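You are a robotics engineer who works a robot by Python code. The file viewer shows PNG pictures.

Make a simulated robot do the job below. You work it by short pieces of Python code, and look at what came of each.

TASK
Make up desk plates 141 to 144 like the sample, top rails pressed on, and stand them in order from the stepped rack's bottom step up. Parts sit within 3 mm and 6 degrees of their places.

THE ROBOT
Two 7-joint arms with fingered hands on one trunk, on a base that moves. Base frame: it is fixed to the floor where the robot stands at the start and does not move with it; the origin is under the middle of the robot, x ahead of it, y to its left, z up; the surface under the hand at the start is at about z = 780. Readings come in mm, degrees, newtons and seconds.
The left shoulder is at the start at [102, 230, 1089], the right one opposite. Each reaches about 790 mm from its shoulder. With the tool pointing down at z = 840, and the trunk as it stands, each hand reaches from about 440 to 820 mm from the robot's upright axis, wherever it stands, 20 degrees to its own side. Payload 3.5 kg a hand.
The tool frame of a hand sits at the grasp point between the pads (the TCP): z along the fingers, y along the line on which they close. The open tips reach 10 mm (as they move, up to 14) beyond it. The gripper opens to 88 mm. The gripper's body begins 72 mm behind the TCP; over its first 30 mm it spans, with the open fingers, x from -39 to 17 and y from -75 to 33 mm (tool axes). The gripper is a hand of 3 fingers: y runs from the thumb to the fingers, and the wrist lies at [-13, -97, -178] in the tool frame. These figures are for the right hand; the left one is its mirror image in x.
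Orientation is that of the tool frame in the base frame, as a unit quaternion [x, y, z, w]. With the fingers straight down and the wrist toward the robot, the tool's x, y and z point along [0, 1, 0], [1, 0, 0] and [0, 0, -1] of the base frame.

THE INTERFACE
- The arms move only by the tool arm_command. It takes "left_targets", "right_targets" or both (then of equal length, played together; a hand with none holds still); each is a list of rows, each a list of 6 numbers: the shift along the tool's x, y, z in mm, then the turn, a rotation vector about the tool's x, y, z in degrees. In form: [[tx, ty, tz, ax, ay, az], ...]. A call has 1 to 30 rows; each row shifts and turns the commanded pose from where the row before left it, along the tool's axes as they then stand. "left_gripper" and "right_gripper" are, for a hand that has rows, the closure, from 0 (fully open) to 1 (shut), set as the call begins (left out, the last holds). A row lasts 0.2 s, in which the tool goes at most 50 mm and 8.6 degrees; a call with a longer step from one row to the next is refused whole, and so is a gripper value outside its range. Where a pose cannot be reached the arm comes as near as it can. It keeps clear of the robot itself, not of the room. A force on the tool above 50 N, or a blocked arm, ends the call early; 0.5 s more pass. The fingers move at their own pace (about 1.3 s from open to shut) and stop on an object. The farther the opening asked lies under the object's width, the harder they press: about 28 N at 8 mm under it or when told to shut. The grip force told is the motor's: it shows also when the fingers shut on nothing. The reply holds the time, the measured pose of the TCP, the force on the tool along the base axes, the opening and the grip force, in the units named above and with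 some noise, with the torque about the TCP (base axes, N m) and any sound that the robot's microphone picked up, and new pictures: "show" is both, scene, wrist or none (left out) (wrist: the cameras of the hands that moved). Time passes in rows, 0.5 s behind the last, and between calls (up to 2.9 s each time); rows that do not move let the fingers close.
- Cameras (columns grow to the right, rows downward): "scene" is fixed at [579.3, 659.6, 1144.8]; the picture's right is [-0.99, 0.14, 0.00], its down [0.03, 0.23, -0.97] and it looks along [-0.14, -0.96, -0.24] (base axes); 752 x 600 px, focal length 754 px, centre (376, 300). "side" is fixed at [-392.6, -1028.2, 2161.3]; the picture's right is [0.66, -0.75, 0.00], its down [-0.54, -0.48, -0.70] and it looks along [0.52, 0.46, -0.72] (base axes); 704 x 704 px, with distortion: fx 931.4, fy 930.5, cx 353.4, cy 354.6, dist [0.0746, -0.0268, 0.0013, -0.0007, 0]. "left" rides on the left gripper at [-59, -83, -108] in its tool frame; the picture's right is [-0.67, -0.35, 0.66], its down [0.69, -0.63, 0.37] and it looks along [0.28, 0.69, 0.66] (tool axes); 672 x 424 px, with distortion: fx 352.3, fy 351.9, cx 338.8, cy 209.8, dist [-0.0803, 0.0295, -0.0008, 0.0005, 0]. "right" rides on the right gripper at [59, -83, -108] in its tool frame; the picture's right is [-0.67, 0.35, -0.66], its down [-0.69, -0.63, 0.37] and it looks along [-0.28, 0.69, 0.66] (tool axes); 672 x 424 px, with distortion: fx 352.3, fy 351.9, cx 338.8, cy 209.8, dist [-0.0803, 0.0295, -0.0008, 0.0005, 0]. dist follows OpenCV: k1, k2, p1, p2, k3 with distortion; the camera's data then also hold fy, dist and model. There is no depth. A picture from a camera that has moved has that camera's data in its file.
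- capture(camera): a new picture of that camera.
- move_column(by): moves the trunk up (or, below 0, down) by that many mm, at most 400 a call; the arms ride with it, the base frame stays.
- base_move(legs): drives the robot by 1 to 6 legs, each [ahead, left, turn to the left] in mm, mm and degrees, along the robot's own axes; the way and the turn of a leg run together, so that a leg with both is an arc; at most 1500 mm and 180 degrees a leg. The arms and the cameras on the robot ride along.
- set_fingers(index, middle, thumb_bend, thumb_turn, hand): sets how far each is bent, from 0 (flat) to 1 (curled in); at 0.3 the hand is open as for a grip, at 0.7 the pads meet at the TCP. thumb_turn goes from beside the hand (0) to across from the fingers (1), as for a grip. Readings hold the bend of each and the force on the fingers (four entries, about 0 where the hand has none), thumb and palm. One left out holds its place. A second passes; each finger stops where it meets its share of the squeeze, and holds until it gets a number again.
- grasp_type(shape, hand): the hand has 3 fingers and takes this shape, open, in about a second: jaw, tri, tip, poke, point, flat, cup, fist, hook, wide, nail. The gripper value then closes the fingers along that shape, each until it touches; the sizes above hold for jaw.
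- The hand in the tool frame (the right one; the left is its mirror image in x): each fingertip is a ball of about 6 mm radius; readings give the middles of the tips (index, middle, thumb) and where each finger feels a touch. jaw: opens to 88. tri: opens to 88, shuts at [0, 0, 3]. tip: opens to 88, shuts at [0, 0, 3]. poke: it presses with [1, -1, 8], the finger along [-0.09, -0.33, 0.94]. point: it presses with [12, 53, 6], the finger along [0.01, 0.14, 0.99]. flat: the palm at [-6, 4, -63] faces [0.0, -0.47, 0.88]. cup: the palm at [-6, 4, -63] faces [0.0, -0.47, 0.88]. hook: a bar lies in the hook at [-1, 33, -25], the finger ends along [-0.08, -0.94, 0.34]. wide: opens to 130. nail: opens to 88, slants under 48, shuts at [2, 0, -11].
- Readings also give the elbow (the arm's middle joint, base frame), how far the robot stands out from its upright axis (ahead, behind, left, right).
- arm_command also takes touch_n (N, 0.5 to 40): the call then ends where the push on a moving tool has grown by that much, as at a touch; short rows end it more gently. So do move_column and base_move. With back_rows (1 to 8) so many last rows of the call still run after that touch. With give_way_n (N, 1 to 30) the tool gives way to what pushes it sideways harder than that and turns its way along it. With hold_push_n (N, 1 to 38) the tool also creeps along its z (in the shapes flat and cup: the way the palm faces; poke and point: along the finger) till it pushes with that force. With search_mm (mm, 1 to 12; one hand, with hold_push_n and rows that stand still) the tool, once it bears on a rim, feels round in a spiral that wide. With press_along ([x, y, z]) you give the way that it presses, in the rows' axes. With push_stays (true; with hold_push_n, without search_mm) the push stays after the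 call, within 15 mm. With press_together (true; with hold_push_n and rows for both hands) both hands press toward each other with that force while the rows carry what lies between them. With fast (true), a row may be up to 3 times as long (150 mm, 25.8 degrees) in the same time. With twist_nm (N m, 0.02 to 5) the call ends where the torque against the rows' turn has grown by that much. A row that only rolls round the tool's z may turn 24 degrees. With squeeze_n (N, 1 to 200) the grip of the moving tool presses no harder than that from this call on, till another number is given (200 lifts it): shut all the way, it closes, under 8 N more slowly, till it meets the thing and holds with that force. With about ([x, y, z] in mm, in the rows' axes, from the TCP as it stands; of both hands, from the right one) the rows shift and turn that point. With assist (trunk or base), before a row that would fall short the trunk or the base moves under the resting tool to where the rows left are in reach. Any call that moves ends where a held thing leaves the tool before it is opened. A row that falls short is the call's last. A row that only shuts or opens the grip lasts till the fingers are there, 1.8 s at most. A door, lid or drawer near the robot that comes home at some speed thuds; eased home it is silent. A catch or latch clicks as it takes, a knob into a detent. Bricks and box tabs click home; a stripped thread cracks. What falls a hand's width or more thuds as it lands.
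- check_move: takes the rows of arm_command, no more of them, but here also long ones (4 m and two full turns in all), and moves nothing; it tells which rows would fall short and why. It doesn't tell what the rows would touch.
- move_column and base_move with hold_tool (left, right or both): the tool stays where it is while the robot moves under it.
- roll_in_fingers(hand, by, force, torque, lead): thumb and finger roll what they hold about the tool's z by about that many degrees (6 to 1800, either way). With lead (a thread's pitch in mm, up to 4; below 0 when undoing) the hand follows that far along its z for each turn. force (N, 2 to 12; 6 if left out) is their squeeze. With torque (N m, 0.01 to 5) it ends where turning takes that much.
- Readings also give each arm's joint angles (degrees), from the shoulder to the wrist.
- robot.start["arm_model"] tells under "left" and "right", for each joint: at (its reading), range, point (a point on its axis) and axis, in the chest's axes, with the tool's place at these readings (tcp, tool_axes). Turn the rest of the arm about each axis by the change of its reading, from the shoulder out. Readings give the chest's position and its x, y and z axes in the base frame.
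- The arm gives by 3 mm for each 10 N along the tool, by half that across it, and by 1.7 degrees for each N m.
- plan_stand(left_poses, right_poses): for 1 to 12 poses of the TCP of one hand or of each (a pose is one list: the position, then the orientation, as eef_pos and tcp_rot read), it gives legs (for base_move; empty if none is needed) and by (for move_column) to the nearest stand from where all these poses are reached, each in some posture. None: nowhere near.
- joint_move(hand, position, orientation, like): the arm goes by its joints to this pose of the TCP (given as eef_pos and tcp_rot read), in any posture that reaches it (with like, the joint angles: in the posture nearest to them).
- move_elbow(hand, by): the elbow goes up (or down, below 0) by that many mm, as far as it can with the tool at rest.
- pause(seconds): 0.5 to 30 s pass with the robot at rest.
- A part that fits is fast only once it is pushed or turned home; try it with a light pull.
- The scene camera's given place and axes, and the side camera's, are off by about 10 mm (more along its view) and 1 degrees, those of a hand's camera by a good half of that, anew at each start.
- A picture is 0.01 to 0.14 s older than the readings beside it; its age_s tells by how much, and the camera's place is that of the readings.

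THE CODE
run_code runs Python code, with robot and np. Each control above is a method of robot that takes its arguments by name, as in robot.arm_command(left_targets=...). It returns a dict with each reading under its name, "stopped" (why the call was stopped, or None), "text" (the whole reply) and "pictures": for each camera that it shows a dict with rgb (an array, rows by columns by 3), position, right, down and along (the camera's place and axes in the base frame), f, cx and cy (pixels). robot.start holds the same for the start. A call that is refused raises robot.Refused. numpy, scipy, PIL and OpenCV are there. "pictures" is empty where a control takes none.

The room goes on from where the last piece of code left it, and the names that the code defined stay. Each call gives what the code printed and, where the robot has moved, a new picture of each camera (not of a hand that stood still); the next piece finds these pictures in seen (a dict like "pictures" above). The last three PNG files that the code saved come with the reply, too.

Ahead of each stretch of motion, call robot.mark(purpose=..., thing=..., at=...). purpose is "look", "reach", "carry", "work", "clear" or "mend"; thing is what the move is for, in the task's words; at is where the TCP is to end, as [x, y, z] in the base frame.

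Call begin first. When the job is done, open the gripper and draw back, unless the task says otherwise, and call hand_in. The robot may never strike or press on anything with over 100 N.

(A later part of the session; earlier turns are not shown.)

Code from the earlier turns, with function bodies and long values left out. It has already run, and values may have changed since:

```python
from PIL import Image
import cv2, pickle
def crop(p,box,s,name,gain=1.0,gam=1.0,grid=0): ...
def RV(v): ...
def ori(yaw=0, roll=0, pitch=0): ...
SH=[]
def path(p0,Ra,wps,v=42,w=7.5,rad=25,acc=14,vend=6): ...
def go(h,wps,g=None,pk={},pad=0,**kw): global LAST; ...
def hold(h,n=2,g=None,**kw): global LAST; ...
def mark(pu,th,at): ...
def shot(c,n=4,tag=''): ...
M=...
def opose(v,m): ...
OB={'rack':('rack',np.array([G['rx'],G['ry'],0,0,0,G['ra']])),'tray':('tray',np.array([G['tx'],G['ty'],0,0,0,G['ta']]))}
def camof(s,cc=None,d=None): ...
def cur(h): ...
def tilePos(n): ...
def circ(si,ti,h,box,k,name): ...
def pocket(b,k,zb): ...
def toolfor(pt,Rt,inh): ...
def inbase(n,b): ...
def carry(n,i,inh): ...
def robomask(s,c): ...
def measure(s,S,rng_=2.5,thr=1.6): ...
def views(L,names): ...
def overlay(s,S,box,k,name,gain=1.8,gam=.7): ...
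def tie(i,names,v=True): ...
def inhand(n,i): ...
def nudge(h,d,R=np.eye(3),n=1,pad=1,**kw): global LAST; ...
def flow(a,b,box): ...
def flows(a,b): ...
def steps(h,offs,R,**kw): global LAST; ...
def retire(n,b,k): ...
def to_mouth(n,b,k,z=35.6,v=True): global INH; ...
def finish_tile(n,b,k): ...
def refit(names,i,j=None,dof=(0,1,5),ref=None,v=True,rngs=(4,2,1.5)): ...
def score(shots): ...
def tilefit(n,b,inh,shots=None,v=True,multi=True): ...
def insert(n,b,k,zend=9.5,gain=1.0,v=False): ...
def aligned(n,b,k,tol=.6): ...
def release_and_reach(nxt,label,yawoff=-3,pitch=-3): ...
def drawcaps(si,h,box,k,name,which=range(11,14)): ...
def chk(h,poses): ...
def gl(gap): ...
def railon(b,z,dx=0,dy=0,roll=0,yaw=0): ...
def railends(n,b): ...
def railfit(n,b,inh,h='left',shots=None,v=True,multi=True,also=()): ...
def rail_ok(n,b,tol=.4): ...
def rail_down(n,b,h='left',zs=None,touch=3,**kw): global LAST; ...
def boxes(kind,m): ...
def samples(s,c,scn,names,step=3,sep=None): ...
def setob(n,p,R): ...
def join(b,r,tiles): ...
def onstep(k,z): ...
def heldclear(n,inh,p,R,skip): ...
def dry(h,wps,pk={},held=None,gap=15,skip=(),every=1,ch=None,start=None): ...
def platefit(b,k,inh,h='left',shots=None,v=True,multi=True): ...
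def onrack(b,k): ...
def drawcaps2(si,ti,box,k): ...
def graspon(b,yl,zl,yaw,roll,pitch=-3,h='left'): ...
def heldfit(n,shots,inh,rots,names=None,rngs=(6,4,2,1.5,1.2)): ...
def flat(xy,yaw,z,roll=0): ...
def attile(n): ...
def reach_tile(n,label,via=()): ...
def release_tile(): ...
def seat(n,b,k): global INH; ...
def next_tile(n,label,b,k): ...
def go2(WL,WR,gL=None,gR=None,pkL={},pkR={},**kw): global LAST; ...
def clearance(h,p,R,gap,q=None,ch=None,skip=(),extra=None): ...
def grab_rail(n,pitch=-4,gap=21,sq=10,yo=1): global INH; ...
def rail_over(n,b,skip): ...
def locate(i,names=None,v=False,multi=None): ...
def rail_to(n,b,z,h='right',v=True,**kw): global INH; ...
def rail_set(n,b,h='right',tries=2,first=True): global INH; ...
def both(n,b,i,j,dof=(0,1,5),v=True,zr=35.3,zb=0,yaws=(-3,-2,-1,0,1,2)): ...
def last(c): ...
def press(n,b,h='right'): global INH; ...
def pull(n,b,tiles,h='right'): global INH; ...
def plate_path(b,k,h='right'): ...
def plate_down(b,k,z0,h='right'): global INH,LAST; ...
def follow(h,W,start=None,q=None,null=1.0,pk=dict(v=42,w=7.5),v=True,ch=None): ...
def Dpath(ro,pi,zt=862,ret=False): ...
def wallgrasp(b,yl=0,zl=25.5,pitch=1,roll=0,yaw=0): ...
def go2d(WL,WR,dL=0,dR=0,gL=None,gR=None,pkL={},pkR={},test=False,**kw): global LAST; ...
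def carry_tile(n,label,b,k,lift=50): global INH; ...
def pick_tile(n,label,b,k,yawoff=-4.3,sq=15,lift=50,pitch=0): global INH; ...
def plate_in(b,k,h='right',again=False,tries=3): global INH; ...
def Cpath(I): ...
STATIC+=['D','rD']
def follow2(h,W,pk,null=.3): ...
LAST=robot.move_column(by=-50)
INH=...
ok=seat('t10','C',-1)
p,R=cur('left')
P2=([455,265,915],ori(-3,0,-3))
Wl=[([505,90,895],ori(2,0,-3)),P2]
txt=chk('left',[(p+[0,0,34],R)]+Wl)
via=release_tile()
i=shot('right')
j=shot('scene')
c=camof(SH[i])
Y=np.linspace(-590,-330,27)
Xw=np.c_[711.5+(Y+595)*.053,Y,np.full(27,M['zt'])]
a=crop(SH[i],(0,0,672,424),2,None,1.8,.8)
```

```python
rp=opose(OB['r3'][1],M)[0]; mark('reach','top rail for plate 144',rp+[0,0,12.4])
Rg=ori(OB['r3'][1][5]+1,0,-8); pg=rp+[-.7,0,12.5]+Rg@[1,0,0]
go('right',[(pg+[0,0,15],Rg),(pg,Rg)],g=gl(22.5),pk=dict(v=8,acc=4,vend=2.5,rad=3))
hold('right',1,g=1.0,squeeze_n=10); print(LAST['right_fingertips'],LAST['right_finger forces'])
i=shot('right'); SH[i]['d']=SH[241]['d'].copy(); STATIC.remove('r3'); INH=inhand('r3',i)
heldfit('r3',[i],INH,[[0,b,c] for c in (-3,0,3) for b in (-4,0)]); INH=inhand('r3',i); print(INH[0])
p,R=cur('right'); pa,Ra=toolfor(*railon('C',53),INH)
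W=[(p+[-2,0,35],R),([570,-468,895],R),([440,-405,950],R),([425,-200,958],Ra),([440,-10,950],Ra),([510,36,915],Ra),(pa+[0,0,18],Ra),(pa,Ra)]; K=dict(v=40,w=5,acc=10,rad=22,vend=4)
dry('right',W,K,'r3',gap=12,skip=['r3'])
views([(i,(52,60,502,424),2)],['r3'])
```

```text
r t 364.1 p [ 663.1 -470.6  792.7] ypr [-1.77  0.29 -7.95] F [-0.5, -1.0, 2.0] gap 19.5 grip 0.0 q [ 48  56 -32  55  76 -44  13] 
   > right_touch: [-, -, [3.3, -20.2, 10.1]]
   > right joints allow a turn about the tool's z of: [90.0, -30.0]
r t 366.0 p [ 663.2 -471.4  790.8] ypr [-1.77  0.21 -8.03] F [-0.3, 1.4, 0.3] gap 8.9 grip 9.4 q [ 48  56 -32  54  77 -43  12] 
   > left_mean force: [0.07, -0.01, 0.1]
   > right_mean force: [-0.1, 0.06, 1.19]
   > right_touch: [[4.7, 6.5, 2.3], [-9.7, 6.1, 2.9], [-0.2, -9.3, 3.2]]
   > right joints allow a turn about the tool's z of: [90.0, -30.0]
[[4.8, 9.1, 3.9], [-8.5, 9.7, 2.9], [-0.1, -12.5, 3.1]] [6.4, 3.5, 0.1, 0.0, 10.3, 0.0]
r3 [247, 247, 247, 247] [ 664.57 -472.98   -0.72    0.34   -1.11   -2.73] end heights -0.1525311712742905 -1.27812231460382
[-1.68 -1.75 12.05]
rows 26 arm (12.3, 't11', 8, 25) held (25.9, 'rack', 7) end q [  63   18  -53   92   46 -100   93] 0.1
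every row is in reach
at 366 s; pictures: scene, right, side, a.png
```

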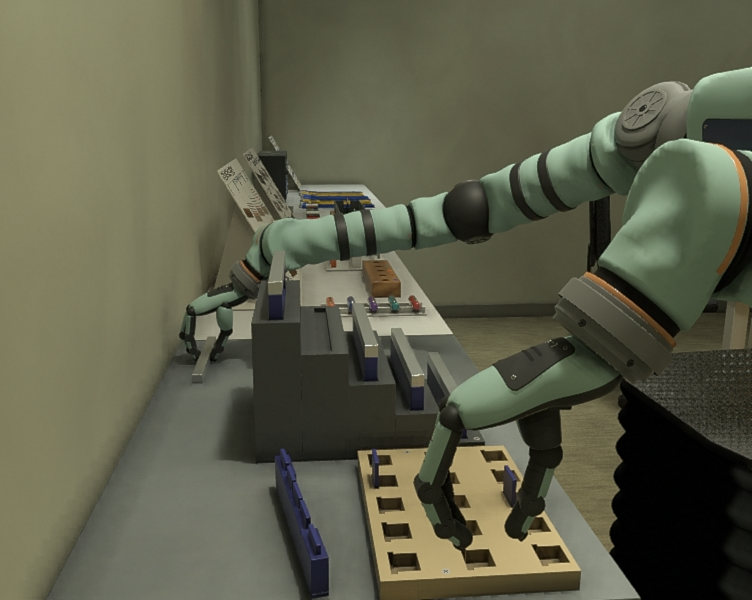

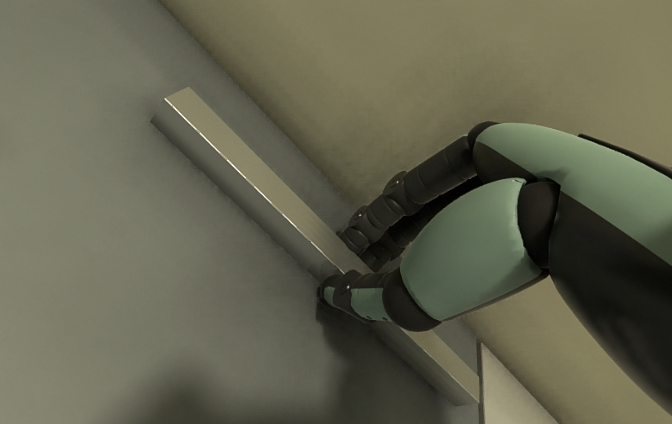

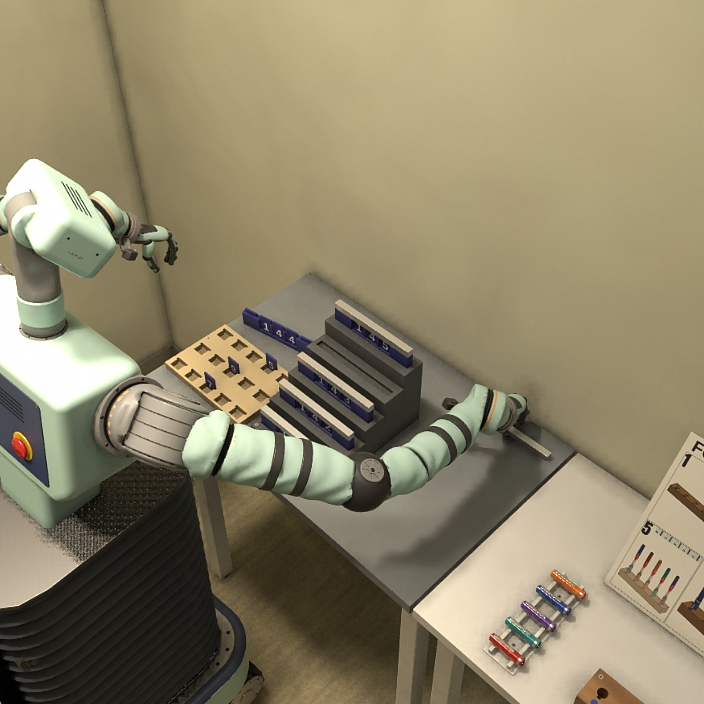

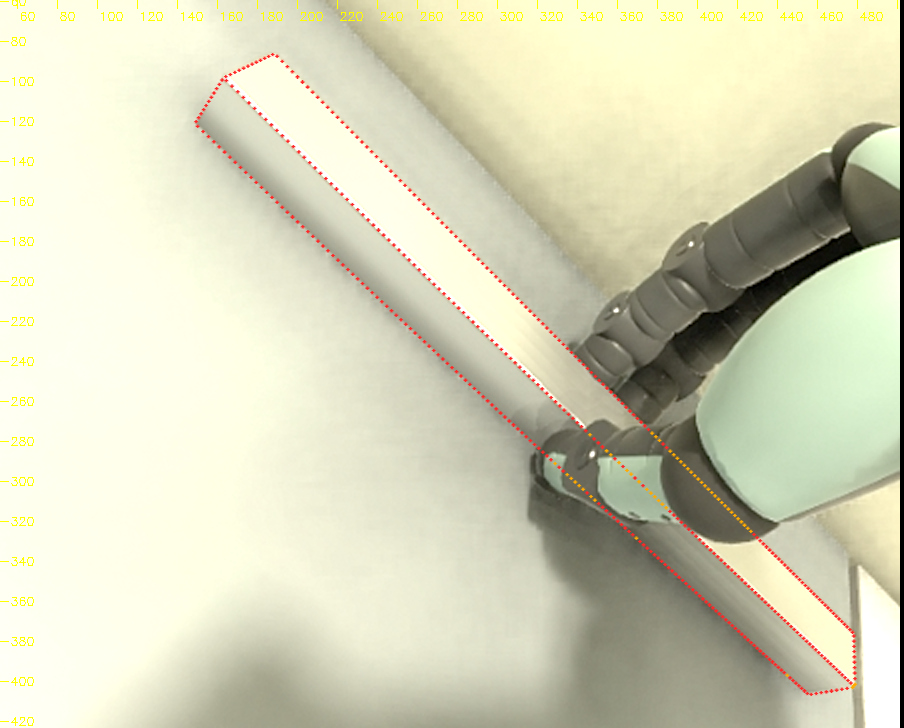

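```python
mark('carry','top rail for plate 144',pa-[0,0,18])
go('right',W,pk=K,pad=2)
i,j=railfit('r3','C',INH,'right',also=['tray'],v=False); INH=inhand('r3',i)
refit(['C'],i,j); i,j=railfit('r3','C',INH,'right',shots=(i,j),also=['tray']); INH=inhand('r3',i); print(INH[0],LAST['right_finger forces'])
```

```text
r t 373.1 p [546.7  36.6 842.9] ypr [ 8.28 -0.09 -6.9 ] F [0.1, 0.5, -0.5] gap 8.2 grip 9.8 q [  64   20  -57   94   48 -100   96] 
   > left_mean force: [-0.04, 0.16, 0.13]
   > right_mean force: [0.11, -0.05, -0.51]
   > right_touch: [[4.2, 6.3, 3.1], [-10.0, 7.0, 2.7], [-0.4, -7.8, 3.0]]
   > right joints allow a turn about the tool's z of: [70.0, -140.0]
predicted L [-3.47  1.53 49.98] R [-3.05  1.54 51.44] mid [-3.26  1.54 50.71] rot [-0.57  0.15  0.16]
fitted 367 L [-7.65  0.59 50.05] R [ 1.73  0.9  51.61] mid [-2.96  0.74 50.83] rot [-0.6  -0.15  3.63]
fitted 368 L [-7.65  0.59 50.05] R [ 1.7   0.89 51.63] mid [-2.97  0.74 50.84] rot [-0.61 -0.15  3.62]
C [550.94  34.78   0.     0.     0.     7.02]
predicted L [-8.43  1.   51.3 ] R [ 1.24  1.32 52.24] mid [-3.59  1.16 51.77] rot [-0.36 -0.15  3.75]
fitted 385 L [-7.53  1.28 50.49] R [ 1.53  1.57 52.01] mid [-3.    1.42 51.25] rot [-0.57 -0.41  3.51]
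fitted 385 L [-7.53  1.28 50.49] R [ 1.53  1.57 52.01] mid [-3.    1.42 51.25] rot [-0.57 -0.41  3.51]
[-2.22 -0.93 12.55] [6.0, 3.3, 0.1, 0.0, 9.2, 0.0]
at 373 s; pictures: scene, right, side, a.png
```

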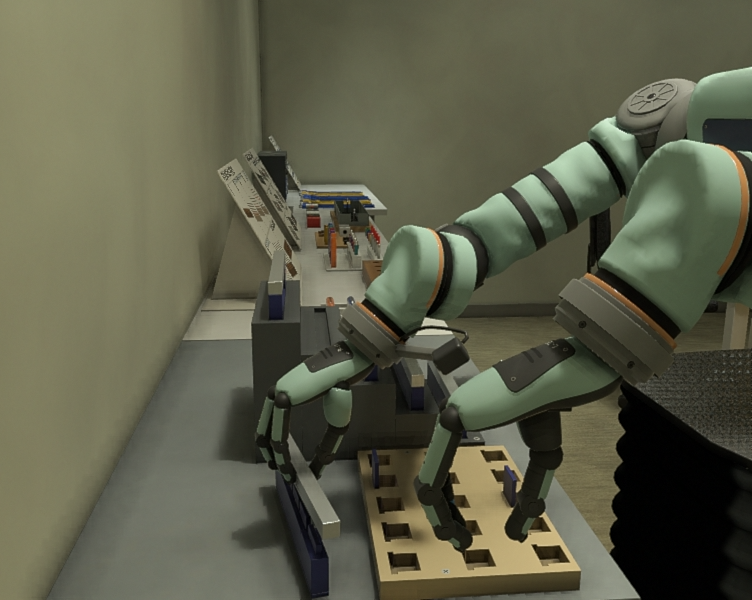

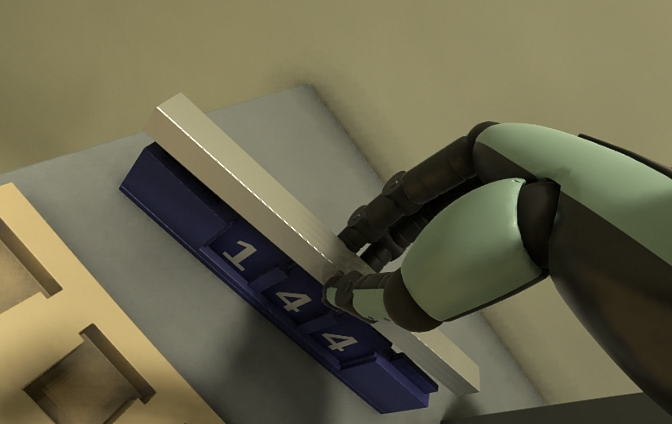

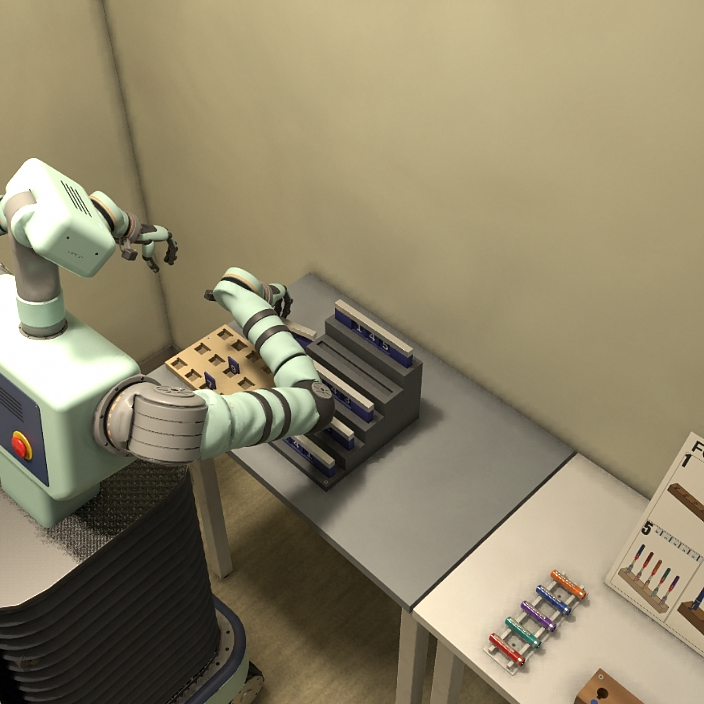

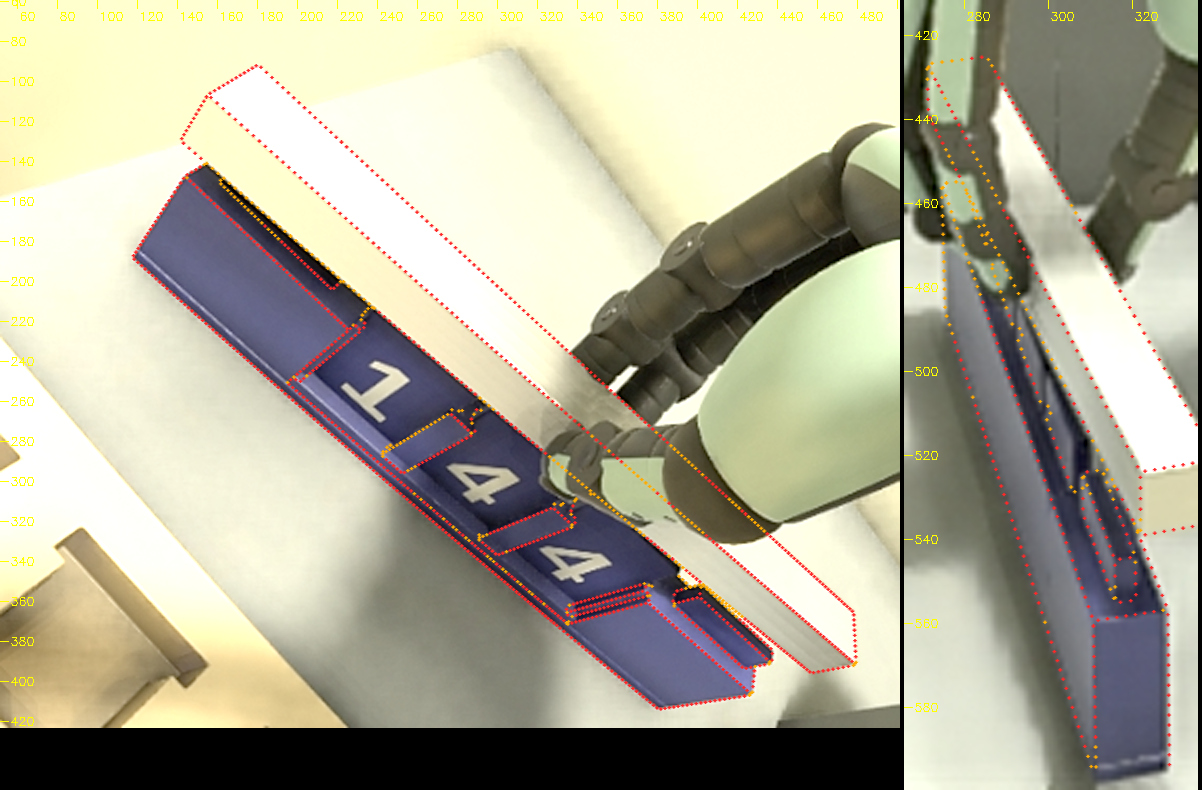

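```python
rail_to('r3','C',45.4,v=False)
d,a=inbase('r3','C'); print(d,a)
ok=rail_set('r3','C',first=not(abs(d[0])+1.5*abs(a[2])<1.0 and abs(d[1])<0.8 and abs(a[0])<.5)); print(ok)
```

```text
r t 374.3 p [550.5  33.5 837. ] ypr [ 4.63  0.13 -6.74] F [0.1, -0.1, -1.3] gap 8.2 grip 9.8 q [  64   18  -56   92   47 -102  100] 
   > right_touch: [[4.5, 5.9, 3.5], [-9.8, 5.4, 2.4], [-0.6, -8.1, 3.5]]
   > right joints allow a turn about the tool's z of: [70.0, -140.0]
predicted L [ 0.63 -0.34 45.79] R [ 0.23 -0.34 46.12] mid [ 0.43 -0.34 45.96] rot [-0.13 -0.16 -0.16]
fitted 404 L [ 3.85  0.14 45.55] R [-2.86  0.29 45.92] mid [ 0.5   0.21 45.73] rot [-0.16 -0.61 -2.6 ]
fitted 404 L [ 3.85  0.14 45.55] R [-2.86  0.29 45.92] mid [ 0.5   0.21 45.73] rot [-0.16 -0.61 -2.6 ]
[ 0.5   0.21 45.73] [-0.16 -0.61 -2.6 ]
r t 375.3 p [549.1  34.8 835.4] ypr [ 7.34  0.68 -5.81] F [0.2, -0.4, -0.2] gap 8.2 grip 10.0 q [ 65  20 -57  93  49 -99  97] 
   > right_touch: [[4.7, 6.1, 2.6], [-10.4, 6.7, 3.1], [0.1, -7.5, 3.0]]
   > right joints allow a turn about the tool's z of: [70.0, -130.0]
predicted L [-1.24  0.02 44.86] R [-0.73  0.02 44.07] mid [-0.98  0.02 44.46] rot [0.3  0.35 0.2 ]
fitted 414 L [-1.11  0.09 44.77] R [-0.81  0.09 44.12] mid [-0.96  0.09 44.44] rot [0.25 0.27 0.12]
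fitted 414 L [-1.11  0.09 44.77] R [-0.81  0.09 44.12] mid [-0.96  0.09 44.44] rot [0.25 0.27 0.12]
r t 378.8 p [549.9  35.1 826.7] ypr [ 7.23  0.02 -6.1 ] F [1.4, 0.9, 0.0] gap 8.1 grip 10.2 q [ 64  20 -58  92  47 -98  96] STOP:stopped in row 15 (right hand): the force on the tool changed by as much as was asked; the commanded pose now lies on the row's line, as far along as the tool got
   > right_touch: [[5.6, 5.9, 3.3], [-9.9, 5.7, 2.6], [-0.3, -7.7, 3.0]]
   > right joints allow a turn about the tool's z of: [70.0, -130.0]
   > stopped in row 15 (right hand): the force on the tool changed by as much as was asked; the commanded pose now lies on the row's line, as far along as the tool got
predicted L [ 0.    0.27 34.67] R [ 0.19  0.28 35.69] mid [ 0.09  0.28 35.18] rot [-0.4  -0.02  0.07]
fitted 351 L [ 0.03  0.25 34.96] R [ 0.27  0.25 35.56] mid [ 0.15  0.25 35.26] rot [-0.23  0.14  0.09]
fitted 351 L [ 0.01  0.24 34.99] R [ 0.28  0.24 35.54] mid [ 0.14  0.24 35.26] rot [-0.22  0.15  0.11]
True
at 379 s; pictures: scene, right, side, a.png
```

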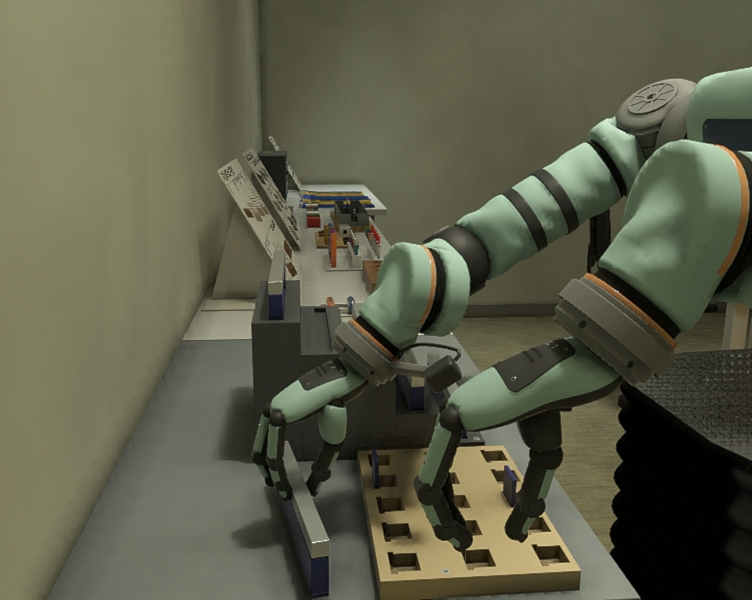

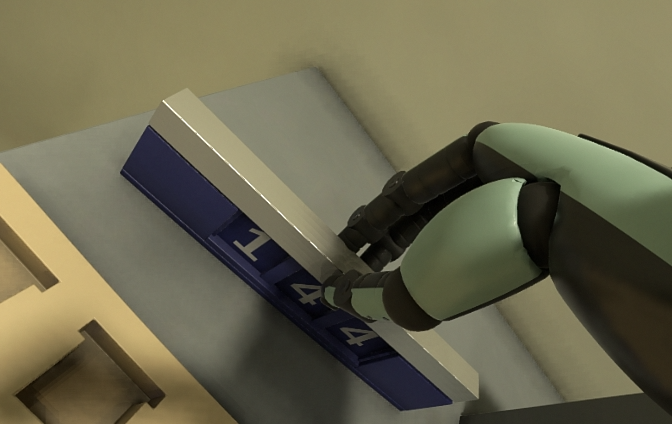

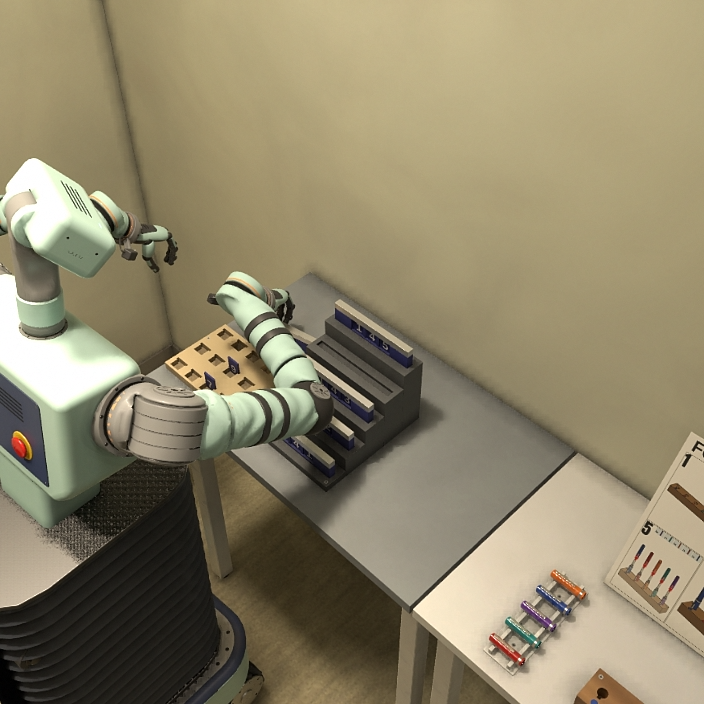

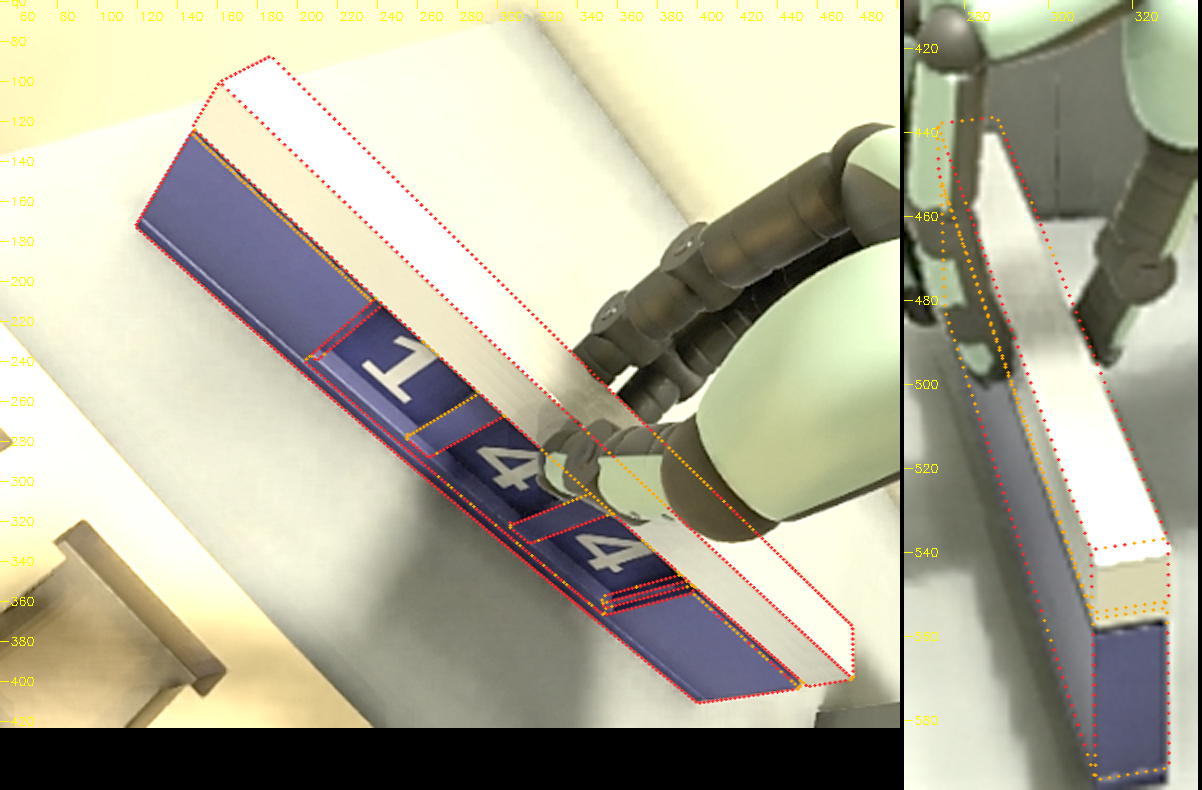

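```python
both('r3','C',last('right'),last('scene'),dof=(0,1,4,5),v=False); INH=inhand('r3',last('right'))
snap=press('r3','C'); print(snap)
```

```text
[621, 620, 619, 618, 618, 312] C [550.97  35.06   0.     0.    -0.07   6.99] L [-0.54  0.11 35.69] R [ 0.08  0.11 35.86] mid [-0.23  0.11 35.77] rot [-0.06  0.25  0.24]
r t 381.6 p [550.6  34.8 824.7] ypr [ 7.3   0.01 -6.25] F [0.2, -2.1, 12.2] gap 8.1 grip 10.0 q [ 64  19 -58  91  46 -97  96] 
   > left_mean force: [-0.25, 0.2, -0.02]
   > right_mean force: [0.81, -1.22, 12.43]
   > right_touch: [[4.7, 5.1, 2.7], [-9.6, 6.4, 2.9], [-1.9, -7.3, 2.5]]
   > right joints allow a turn about the tool's z of: [70.0, -130.0]
   > heard: snap
[550, 550, 550] C [551.    35.15   0.     0.    -0.57   6.99] L [-0.57 -0.01 34.76] R [ 0.32 -0.01 34.78] mid [-0.13 -0.01 34.77] rot [-0.01  0.8   0.34]
True
at 382 s; pictures: scene, right, side, a.png
```

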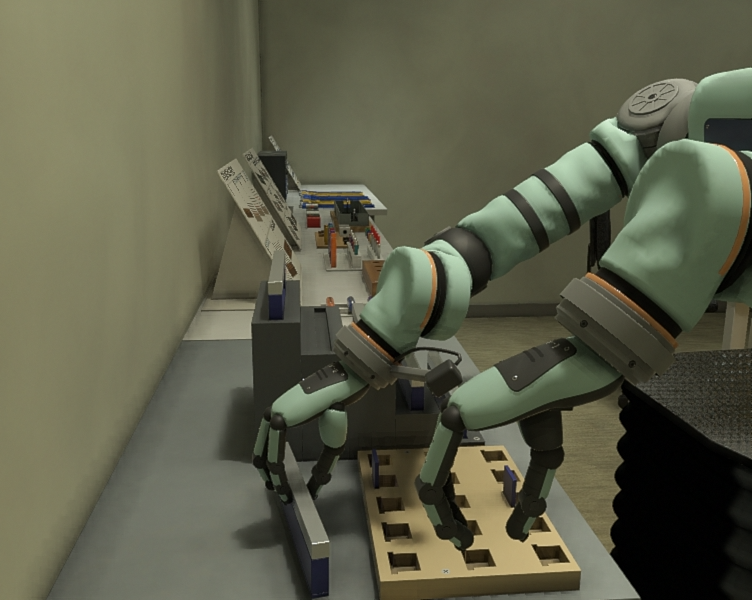

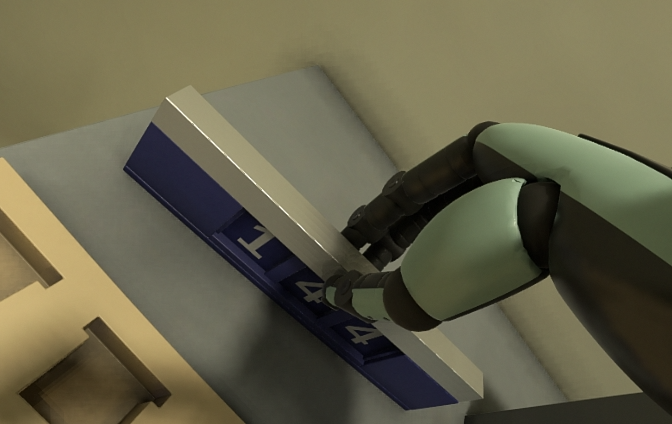

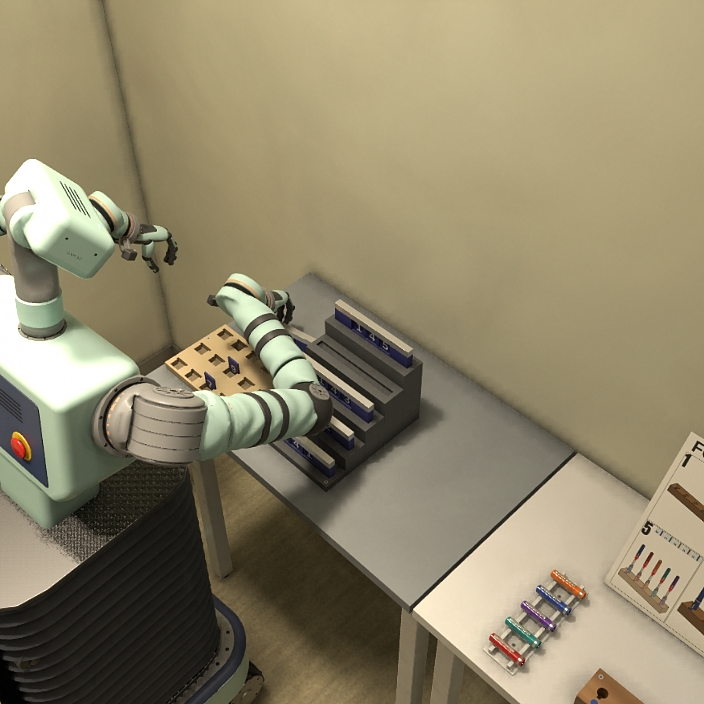

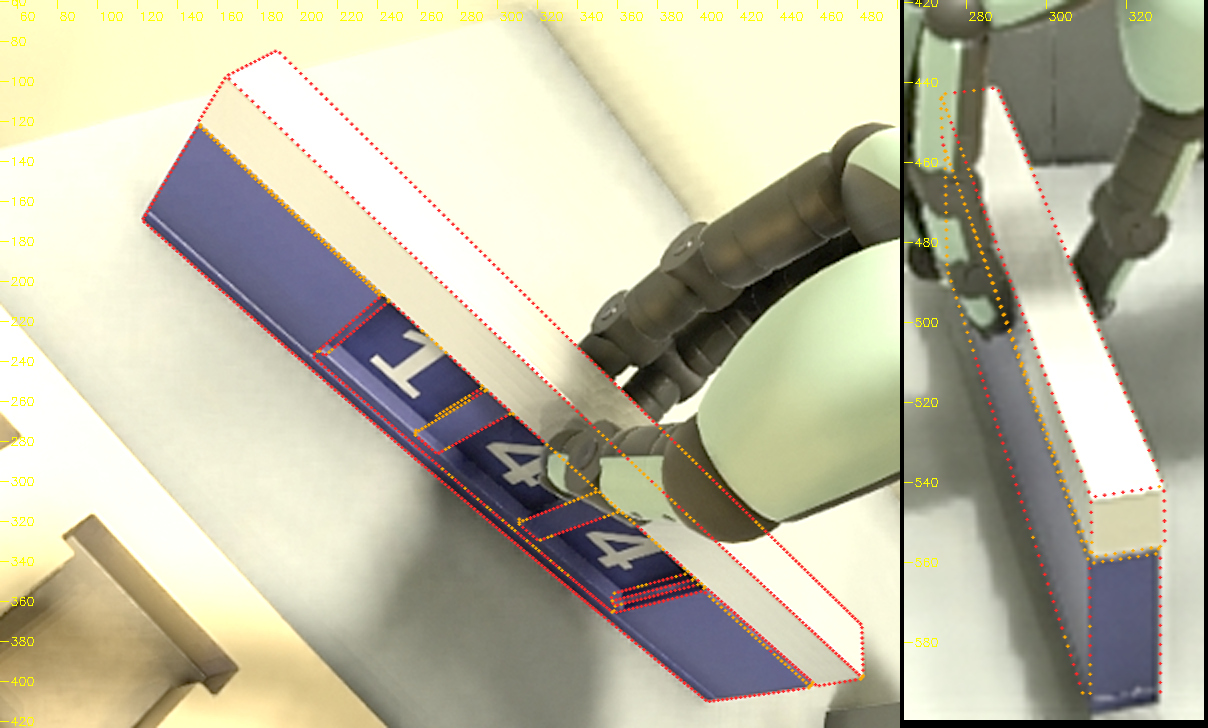

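```python
ok=pull('r3','C',['t13','t11','t10']); print(ok,INH[0])
if ok:
    W,K,pa=plate_path('C',3)
    for tilt in (0,-2,-4):
        for z in (14,3,-6):
            po,Ro=onstep(3,z); P_=toolfor(po,Ro@RV([0,tilt,0]),INH)
            print(tilt,z,clearance('right',*P_,9,skip=['C','rC'])[0],clearance('right',*P_,18,skip=['C','rC'])[0][:2])
```

```text
r t 383.6 p [551.   34.  831.8] ypr [ 7.23  0.03 -5.93] F [-0.1, 0.0, -1.4] gap 7.9 grip 9.9 q [ 64  20 -57  92  47 -99  96] 
   > left_mean force: [-0.13, 0.04, 0.2]
   > right_mean force: [-0.18, 0.15, -1.27]
   > right_touch: [[4.9, 6.2, 3.3], [-9.2, 6.2, 2.7], [-1.3, -7.5, 3.0]]
   > right joints allow a turn about the tool's z of: [70.0, -130.0]
[538, 531, 512, 512, 463] C [552.79  34.46   5.6   -0.28  -1.02   7.58] L [-0.79 -0.02 34.19] R [-0.01 -0.02 35.07] mid [-0.4  -0.02 34.63] rot [-0.34  0.16  0.3 ]
True [-2.29 -3.71 46.14]
rows 19 arm (4.5, 'rS', 1, 18) held (18.6, 'rack', 16) end q [  42   32   -8  125   77 -140   90] 0.1
every row is in reach
0 14 [(5.2, 'rS', 1), (13.8, 'S', 1), (19.2, 'rack', 0)] [(3.2, 'rS', 1), (11.4, 'S', 1)]
0 3 [(1.4, 'rS', 1), (8.9, 'rack', 0), (9.3, 'S', 1)] [(-0.6, 'rS', 1), (7.6, 'S', 1)]
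0 -6 [(0.4, 'rack', 0), (1.4, 'rS', 1), (5.3, 'S', 5)] [(-0.8, 'rS', 1), (0.1, 'rack', 0)]
-2 14 [(7.7, 'rS', 1), (15.9, 'S', 1), (20.3, 'rack', 0)] [(5.8, 'rS', 1), (13.4, 'S', 1)]
-2 3 [(4.0, 'rS', 1), (10.1, 'rack', 0), (11.8, 'S', 1)] [(2.2, 'rS', 1), (9.5, 'rack', 0)]
-2 -6 [(1.8, 'rack', 0), (4.0, 'rS', 1), (8.0, 'S', 5)] [(1.5, 'rack', 0), (1.8, 'rS', 1)]
-4 14 [(10.3, 'rS', 1), (18.0, 'S', 1), (21.4, 'rack', 0)] [(8.3, 'rS', 1), (15.4, 'S', 1)]
-4 3 [(6.8, 'rS', 1), (11.4, 'rack', 0), (14.2, 'S', 1)] [(5.1, 'rS', 1), (10.8, 'rack', 0)]
-4 -6 [(3.2, 'rack', 0), (6.6, 'rS', 1), (10.7, 'S', 5)] [(3.0, 'rack', 0), (4.5, 'rS', 1)]
at 384 s; pictures: scene, right, side, a.png
```

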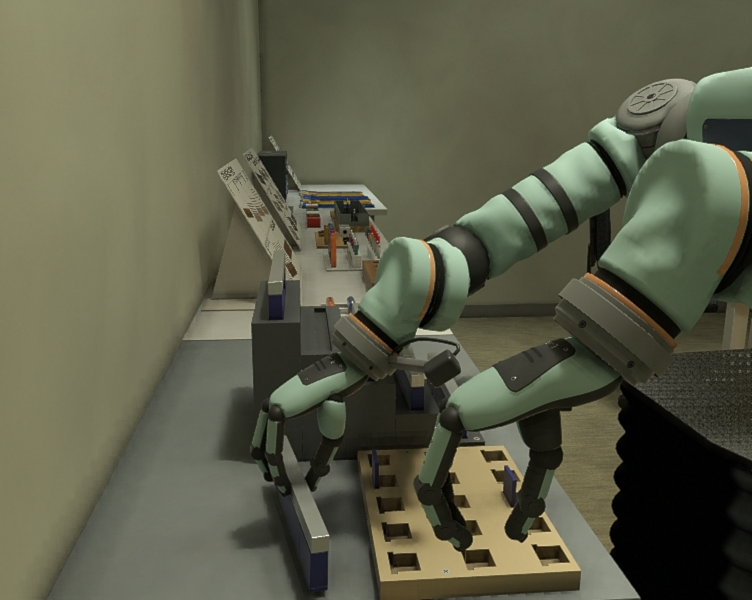

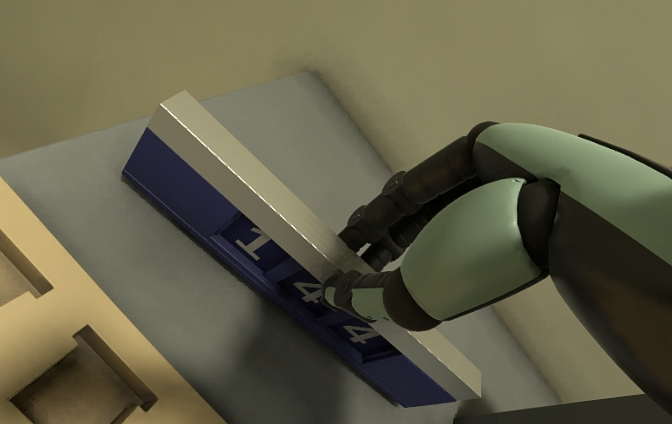

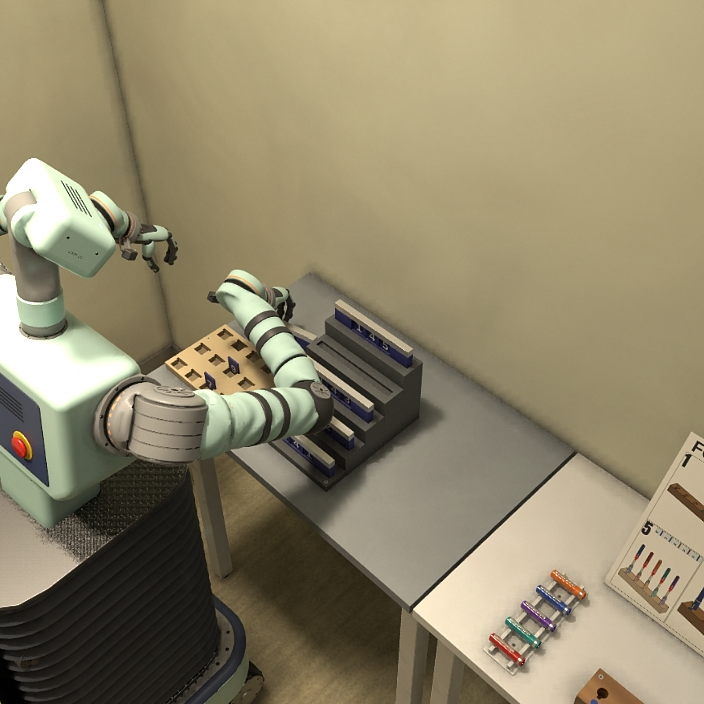

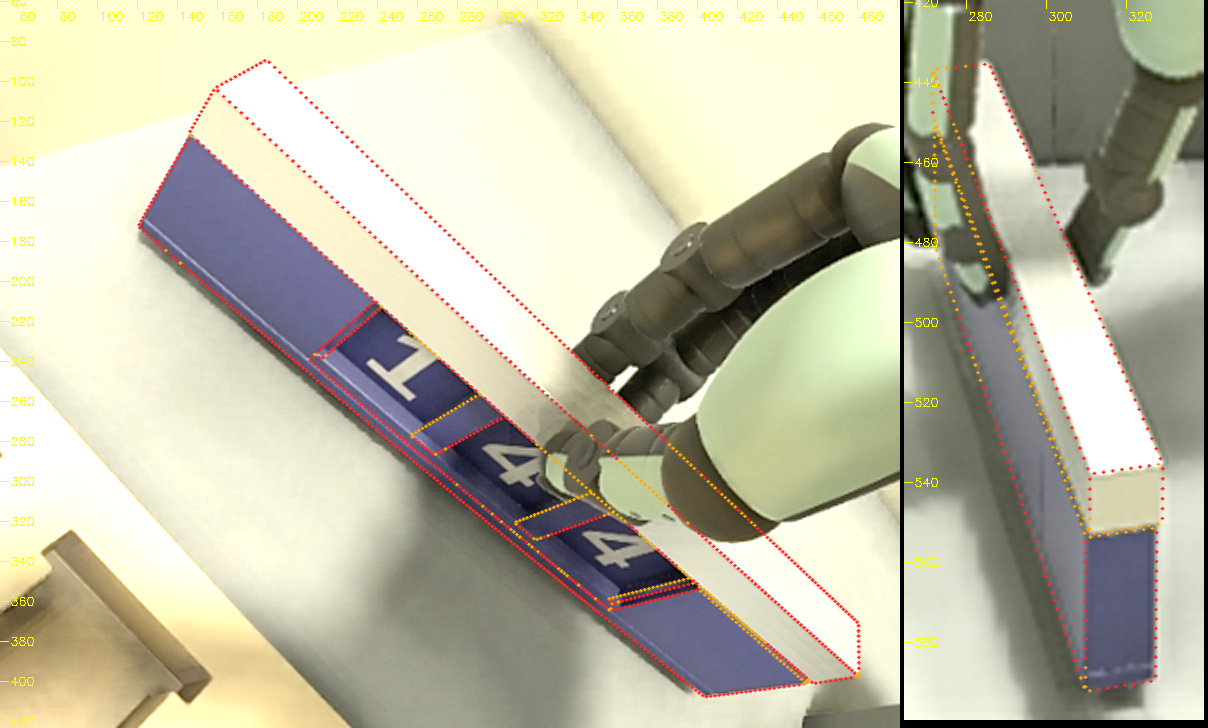

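```python
def ont(z,dx=0,dy=0,tilt=-3):
    po,Ro=onstep(3,z); return po+Ro@[dx,dy,0],Ro@RV([0,tilt,0])
p,R=cur('right'); pa,Ra=toolfor(*ont(15,-1.5,1),INH); top=pa[2]+40; x=pa[0]-14
W=[(p+[0,2,45],R),([520,40,960],R),([x,5,top],Ra),([x,pa[1]+25,top],Ra),(pa+[-5,0,20],Ra),(pa,Ra)]; K=dict(v=32,w=5,acc=8,rad=16,vend=4)
dry('right',W,K,'C',gap=10,skip=['C','rC'])
print([(int(heldclear('C',INH,a,b,['C','rC'])[0]),int(clearance('right',a,b,10,skip=['C','rC'])[0][0][0])) for a,b in path(p,R,W,**K)])
print(chk('right',W+[toolfor(*ont(-6),INH)]))
```

```text
rows 18 arm (10.6, 'rS', 1, 17) held (23.6, 'rack', 15) end q [  40   34  -10  128   73 -135   89] 0.1
every row is in reach
[(40, 48), (41, 64), (50, 69), (54, 74), (54, 77), (53, 79), (43, 77), (48, 76), (48, 81), (46, 72), (45, 53), (43, 44), (42, 42), (40, 40), (30, 29), (23, 19), (18, 12), (14, 10)]
every row is in reach
at 384 s; pictures: scene, side
```

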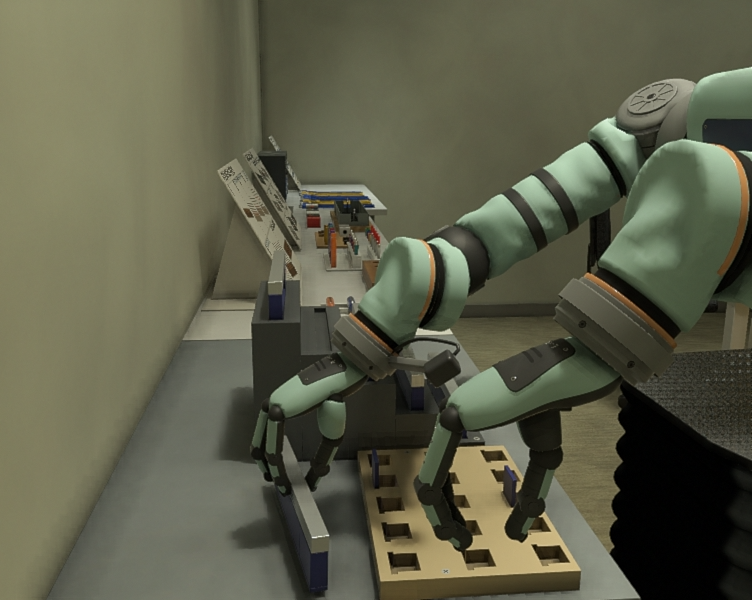

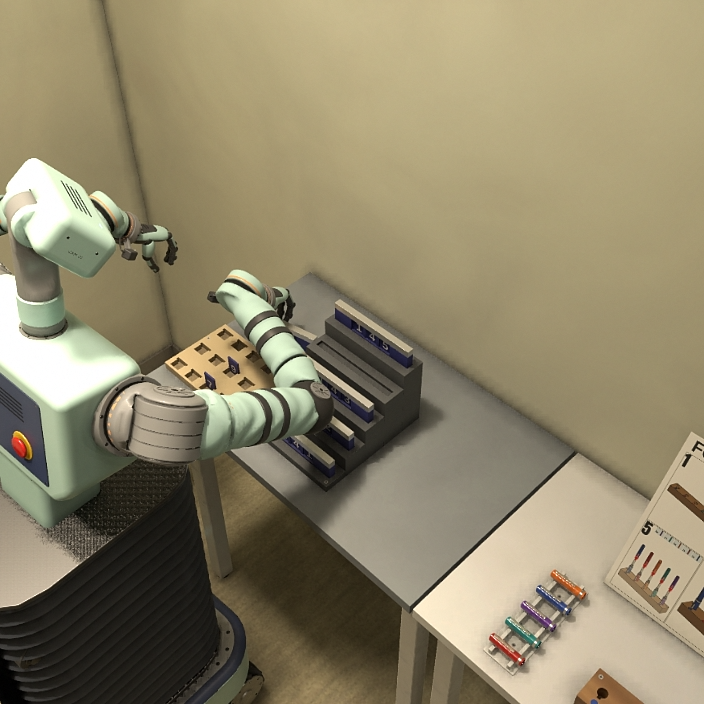

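```python
mark('carry','desk plate 144',pa-[0,0,21])
go('right',W,pk=K,pad=2)
i,j=platefit('C',3,INH,'right'); INH=inhand('C',i); print(INH[0],LAST['right_finger forces'],LAST['right_elbow'])
print(clearance('right',*cur('right'),9,skip=['C','rC']))
```

```text
r t 388.3 p [ 502.2 -213.9  961.6] ypr [-3.52  0.74 -8.25] F [0.7, 0.0, -1.5] gap 8.6 grip 10.2 q [  51   61  -31  130   76 -112  102] 
   > left_mean force: [-0.04, -0.03, 0.4]
   > right_mean force: [-0.24, -0.02, -1.33]
   > right_touch: [[5.7, 6.4, 3.2], [-8.9, 6.3, 2.9], [-0.5, -8.3, 3.0]]
   > right joints allow a turn about the tool's z of: [40.0, -160.0]
predicted L [-2.88 -0.65 14.98] R [-3.44 -0.65 14.27] rot [ 0.21 -3.24 -0.18]
fitted 461 L [-0.64 -1.69 11.27] R [-4.19 -1.56 17.47] rot [-1.93 -4.31 -1.01]
fitted 461 L [-0.64 -1.69 11.27] R [-4.19 -1.56 17.47] rot [-1.93 -4.31 -1.01]
[-3.27 -3.   46.49] [5.6, 3.5, 0.1, 0.0, 9.2, 0.0] [257.7, -464.5, 1033.3]
([(12.5, 'rS', 1), (20.5, 'S', 1), (22.8, 'rack', 0)], array([  51,   61,  -31,  129,   75, -111,  101]), 0.0)
at 388 s; pictures: scene, right, side, a.png
```

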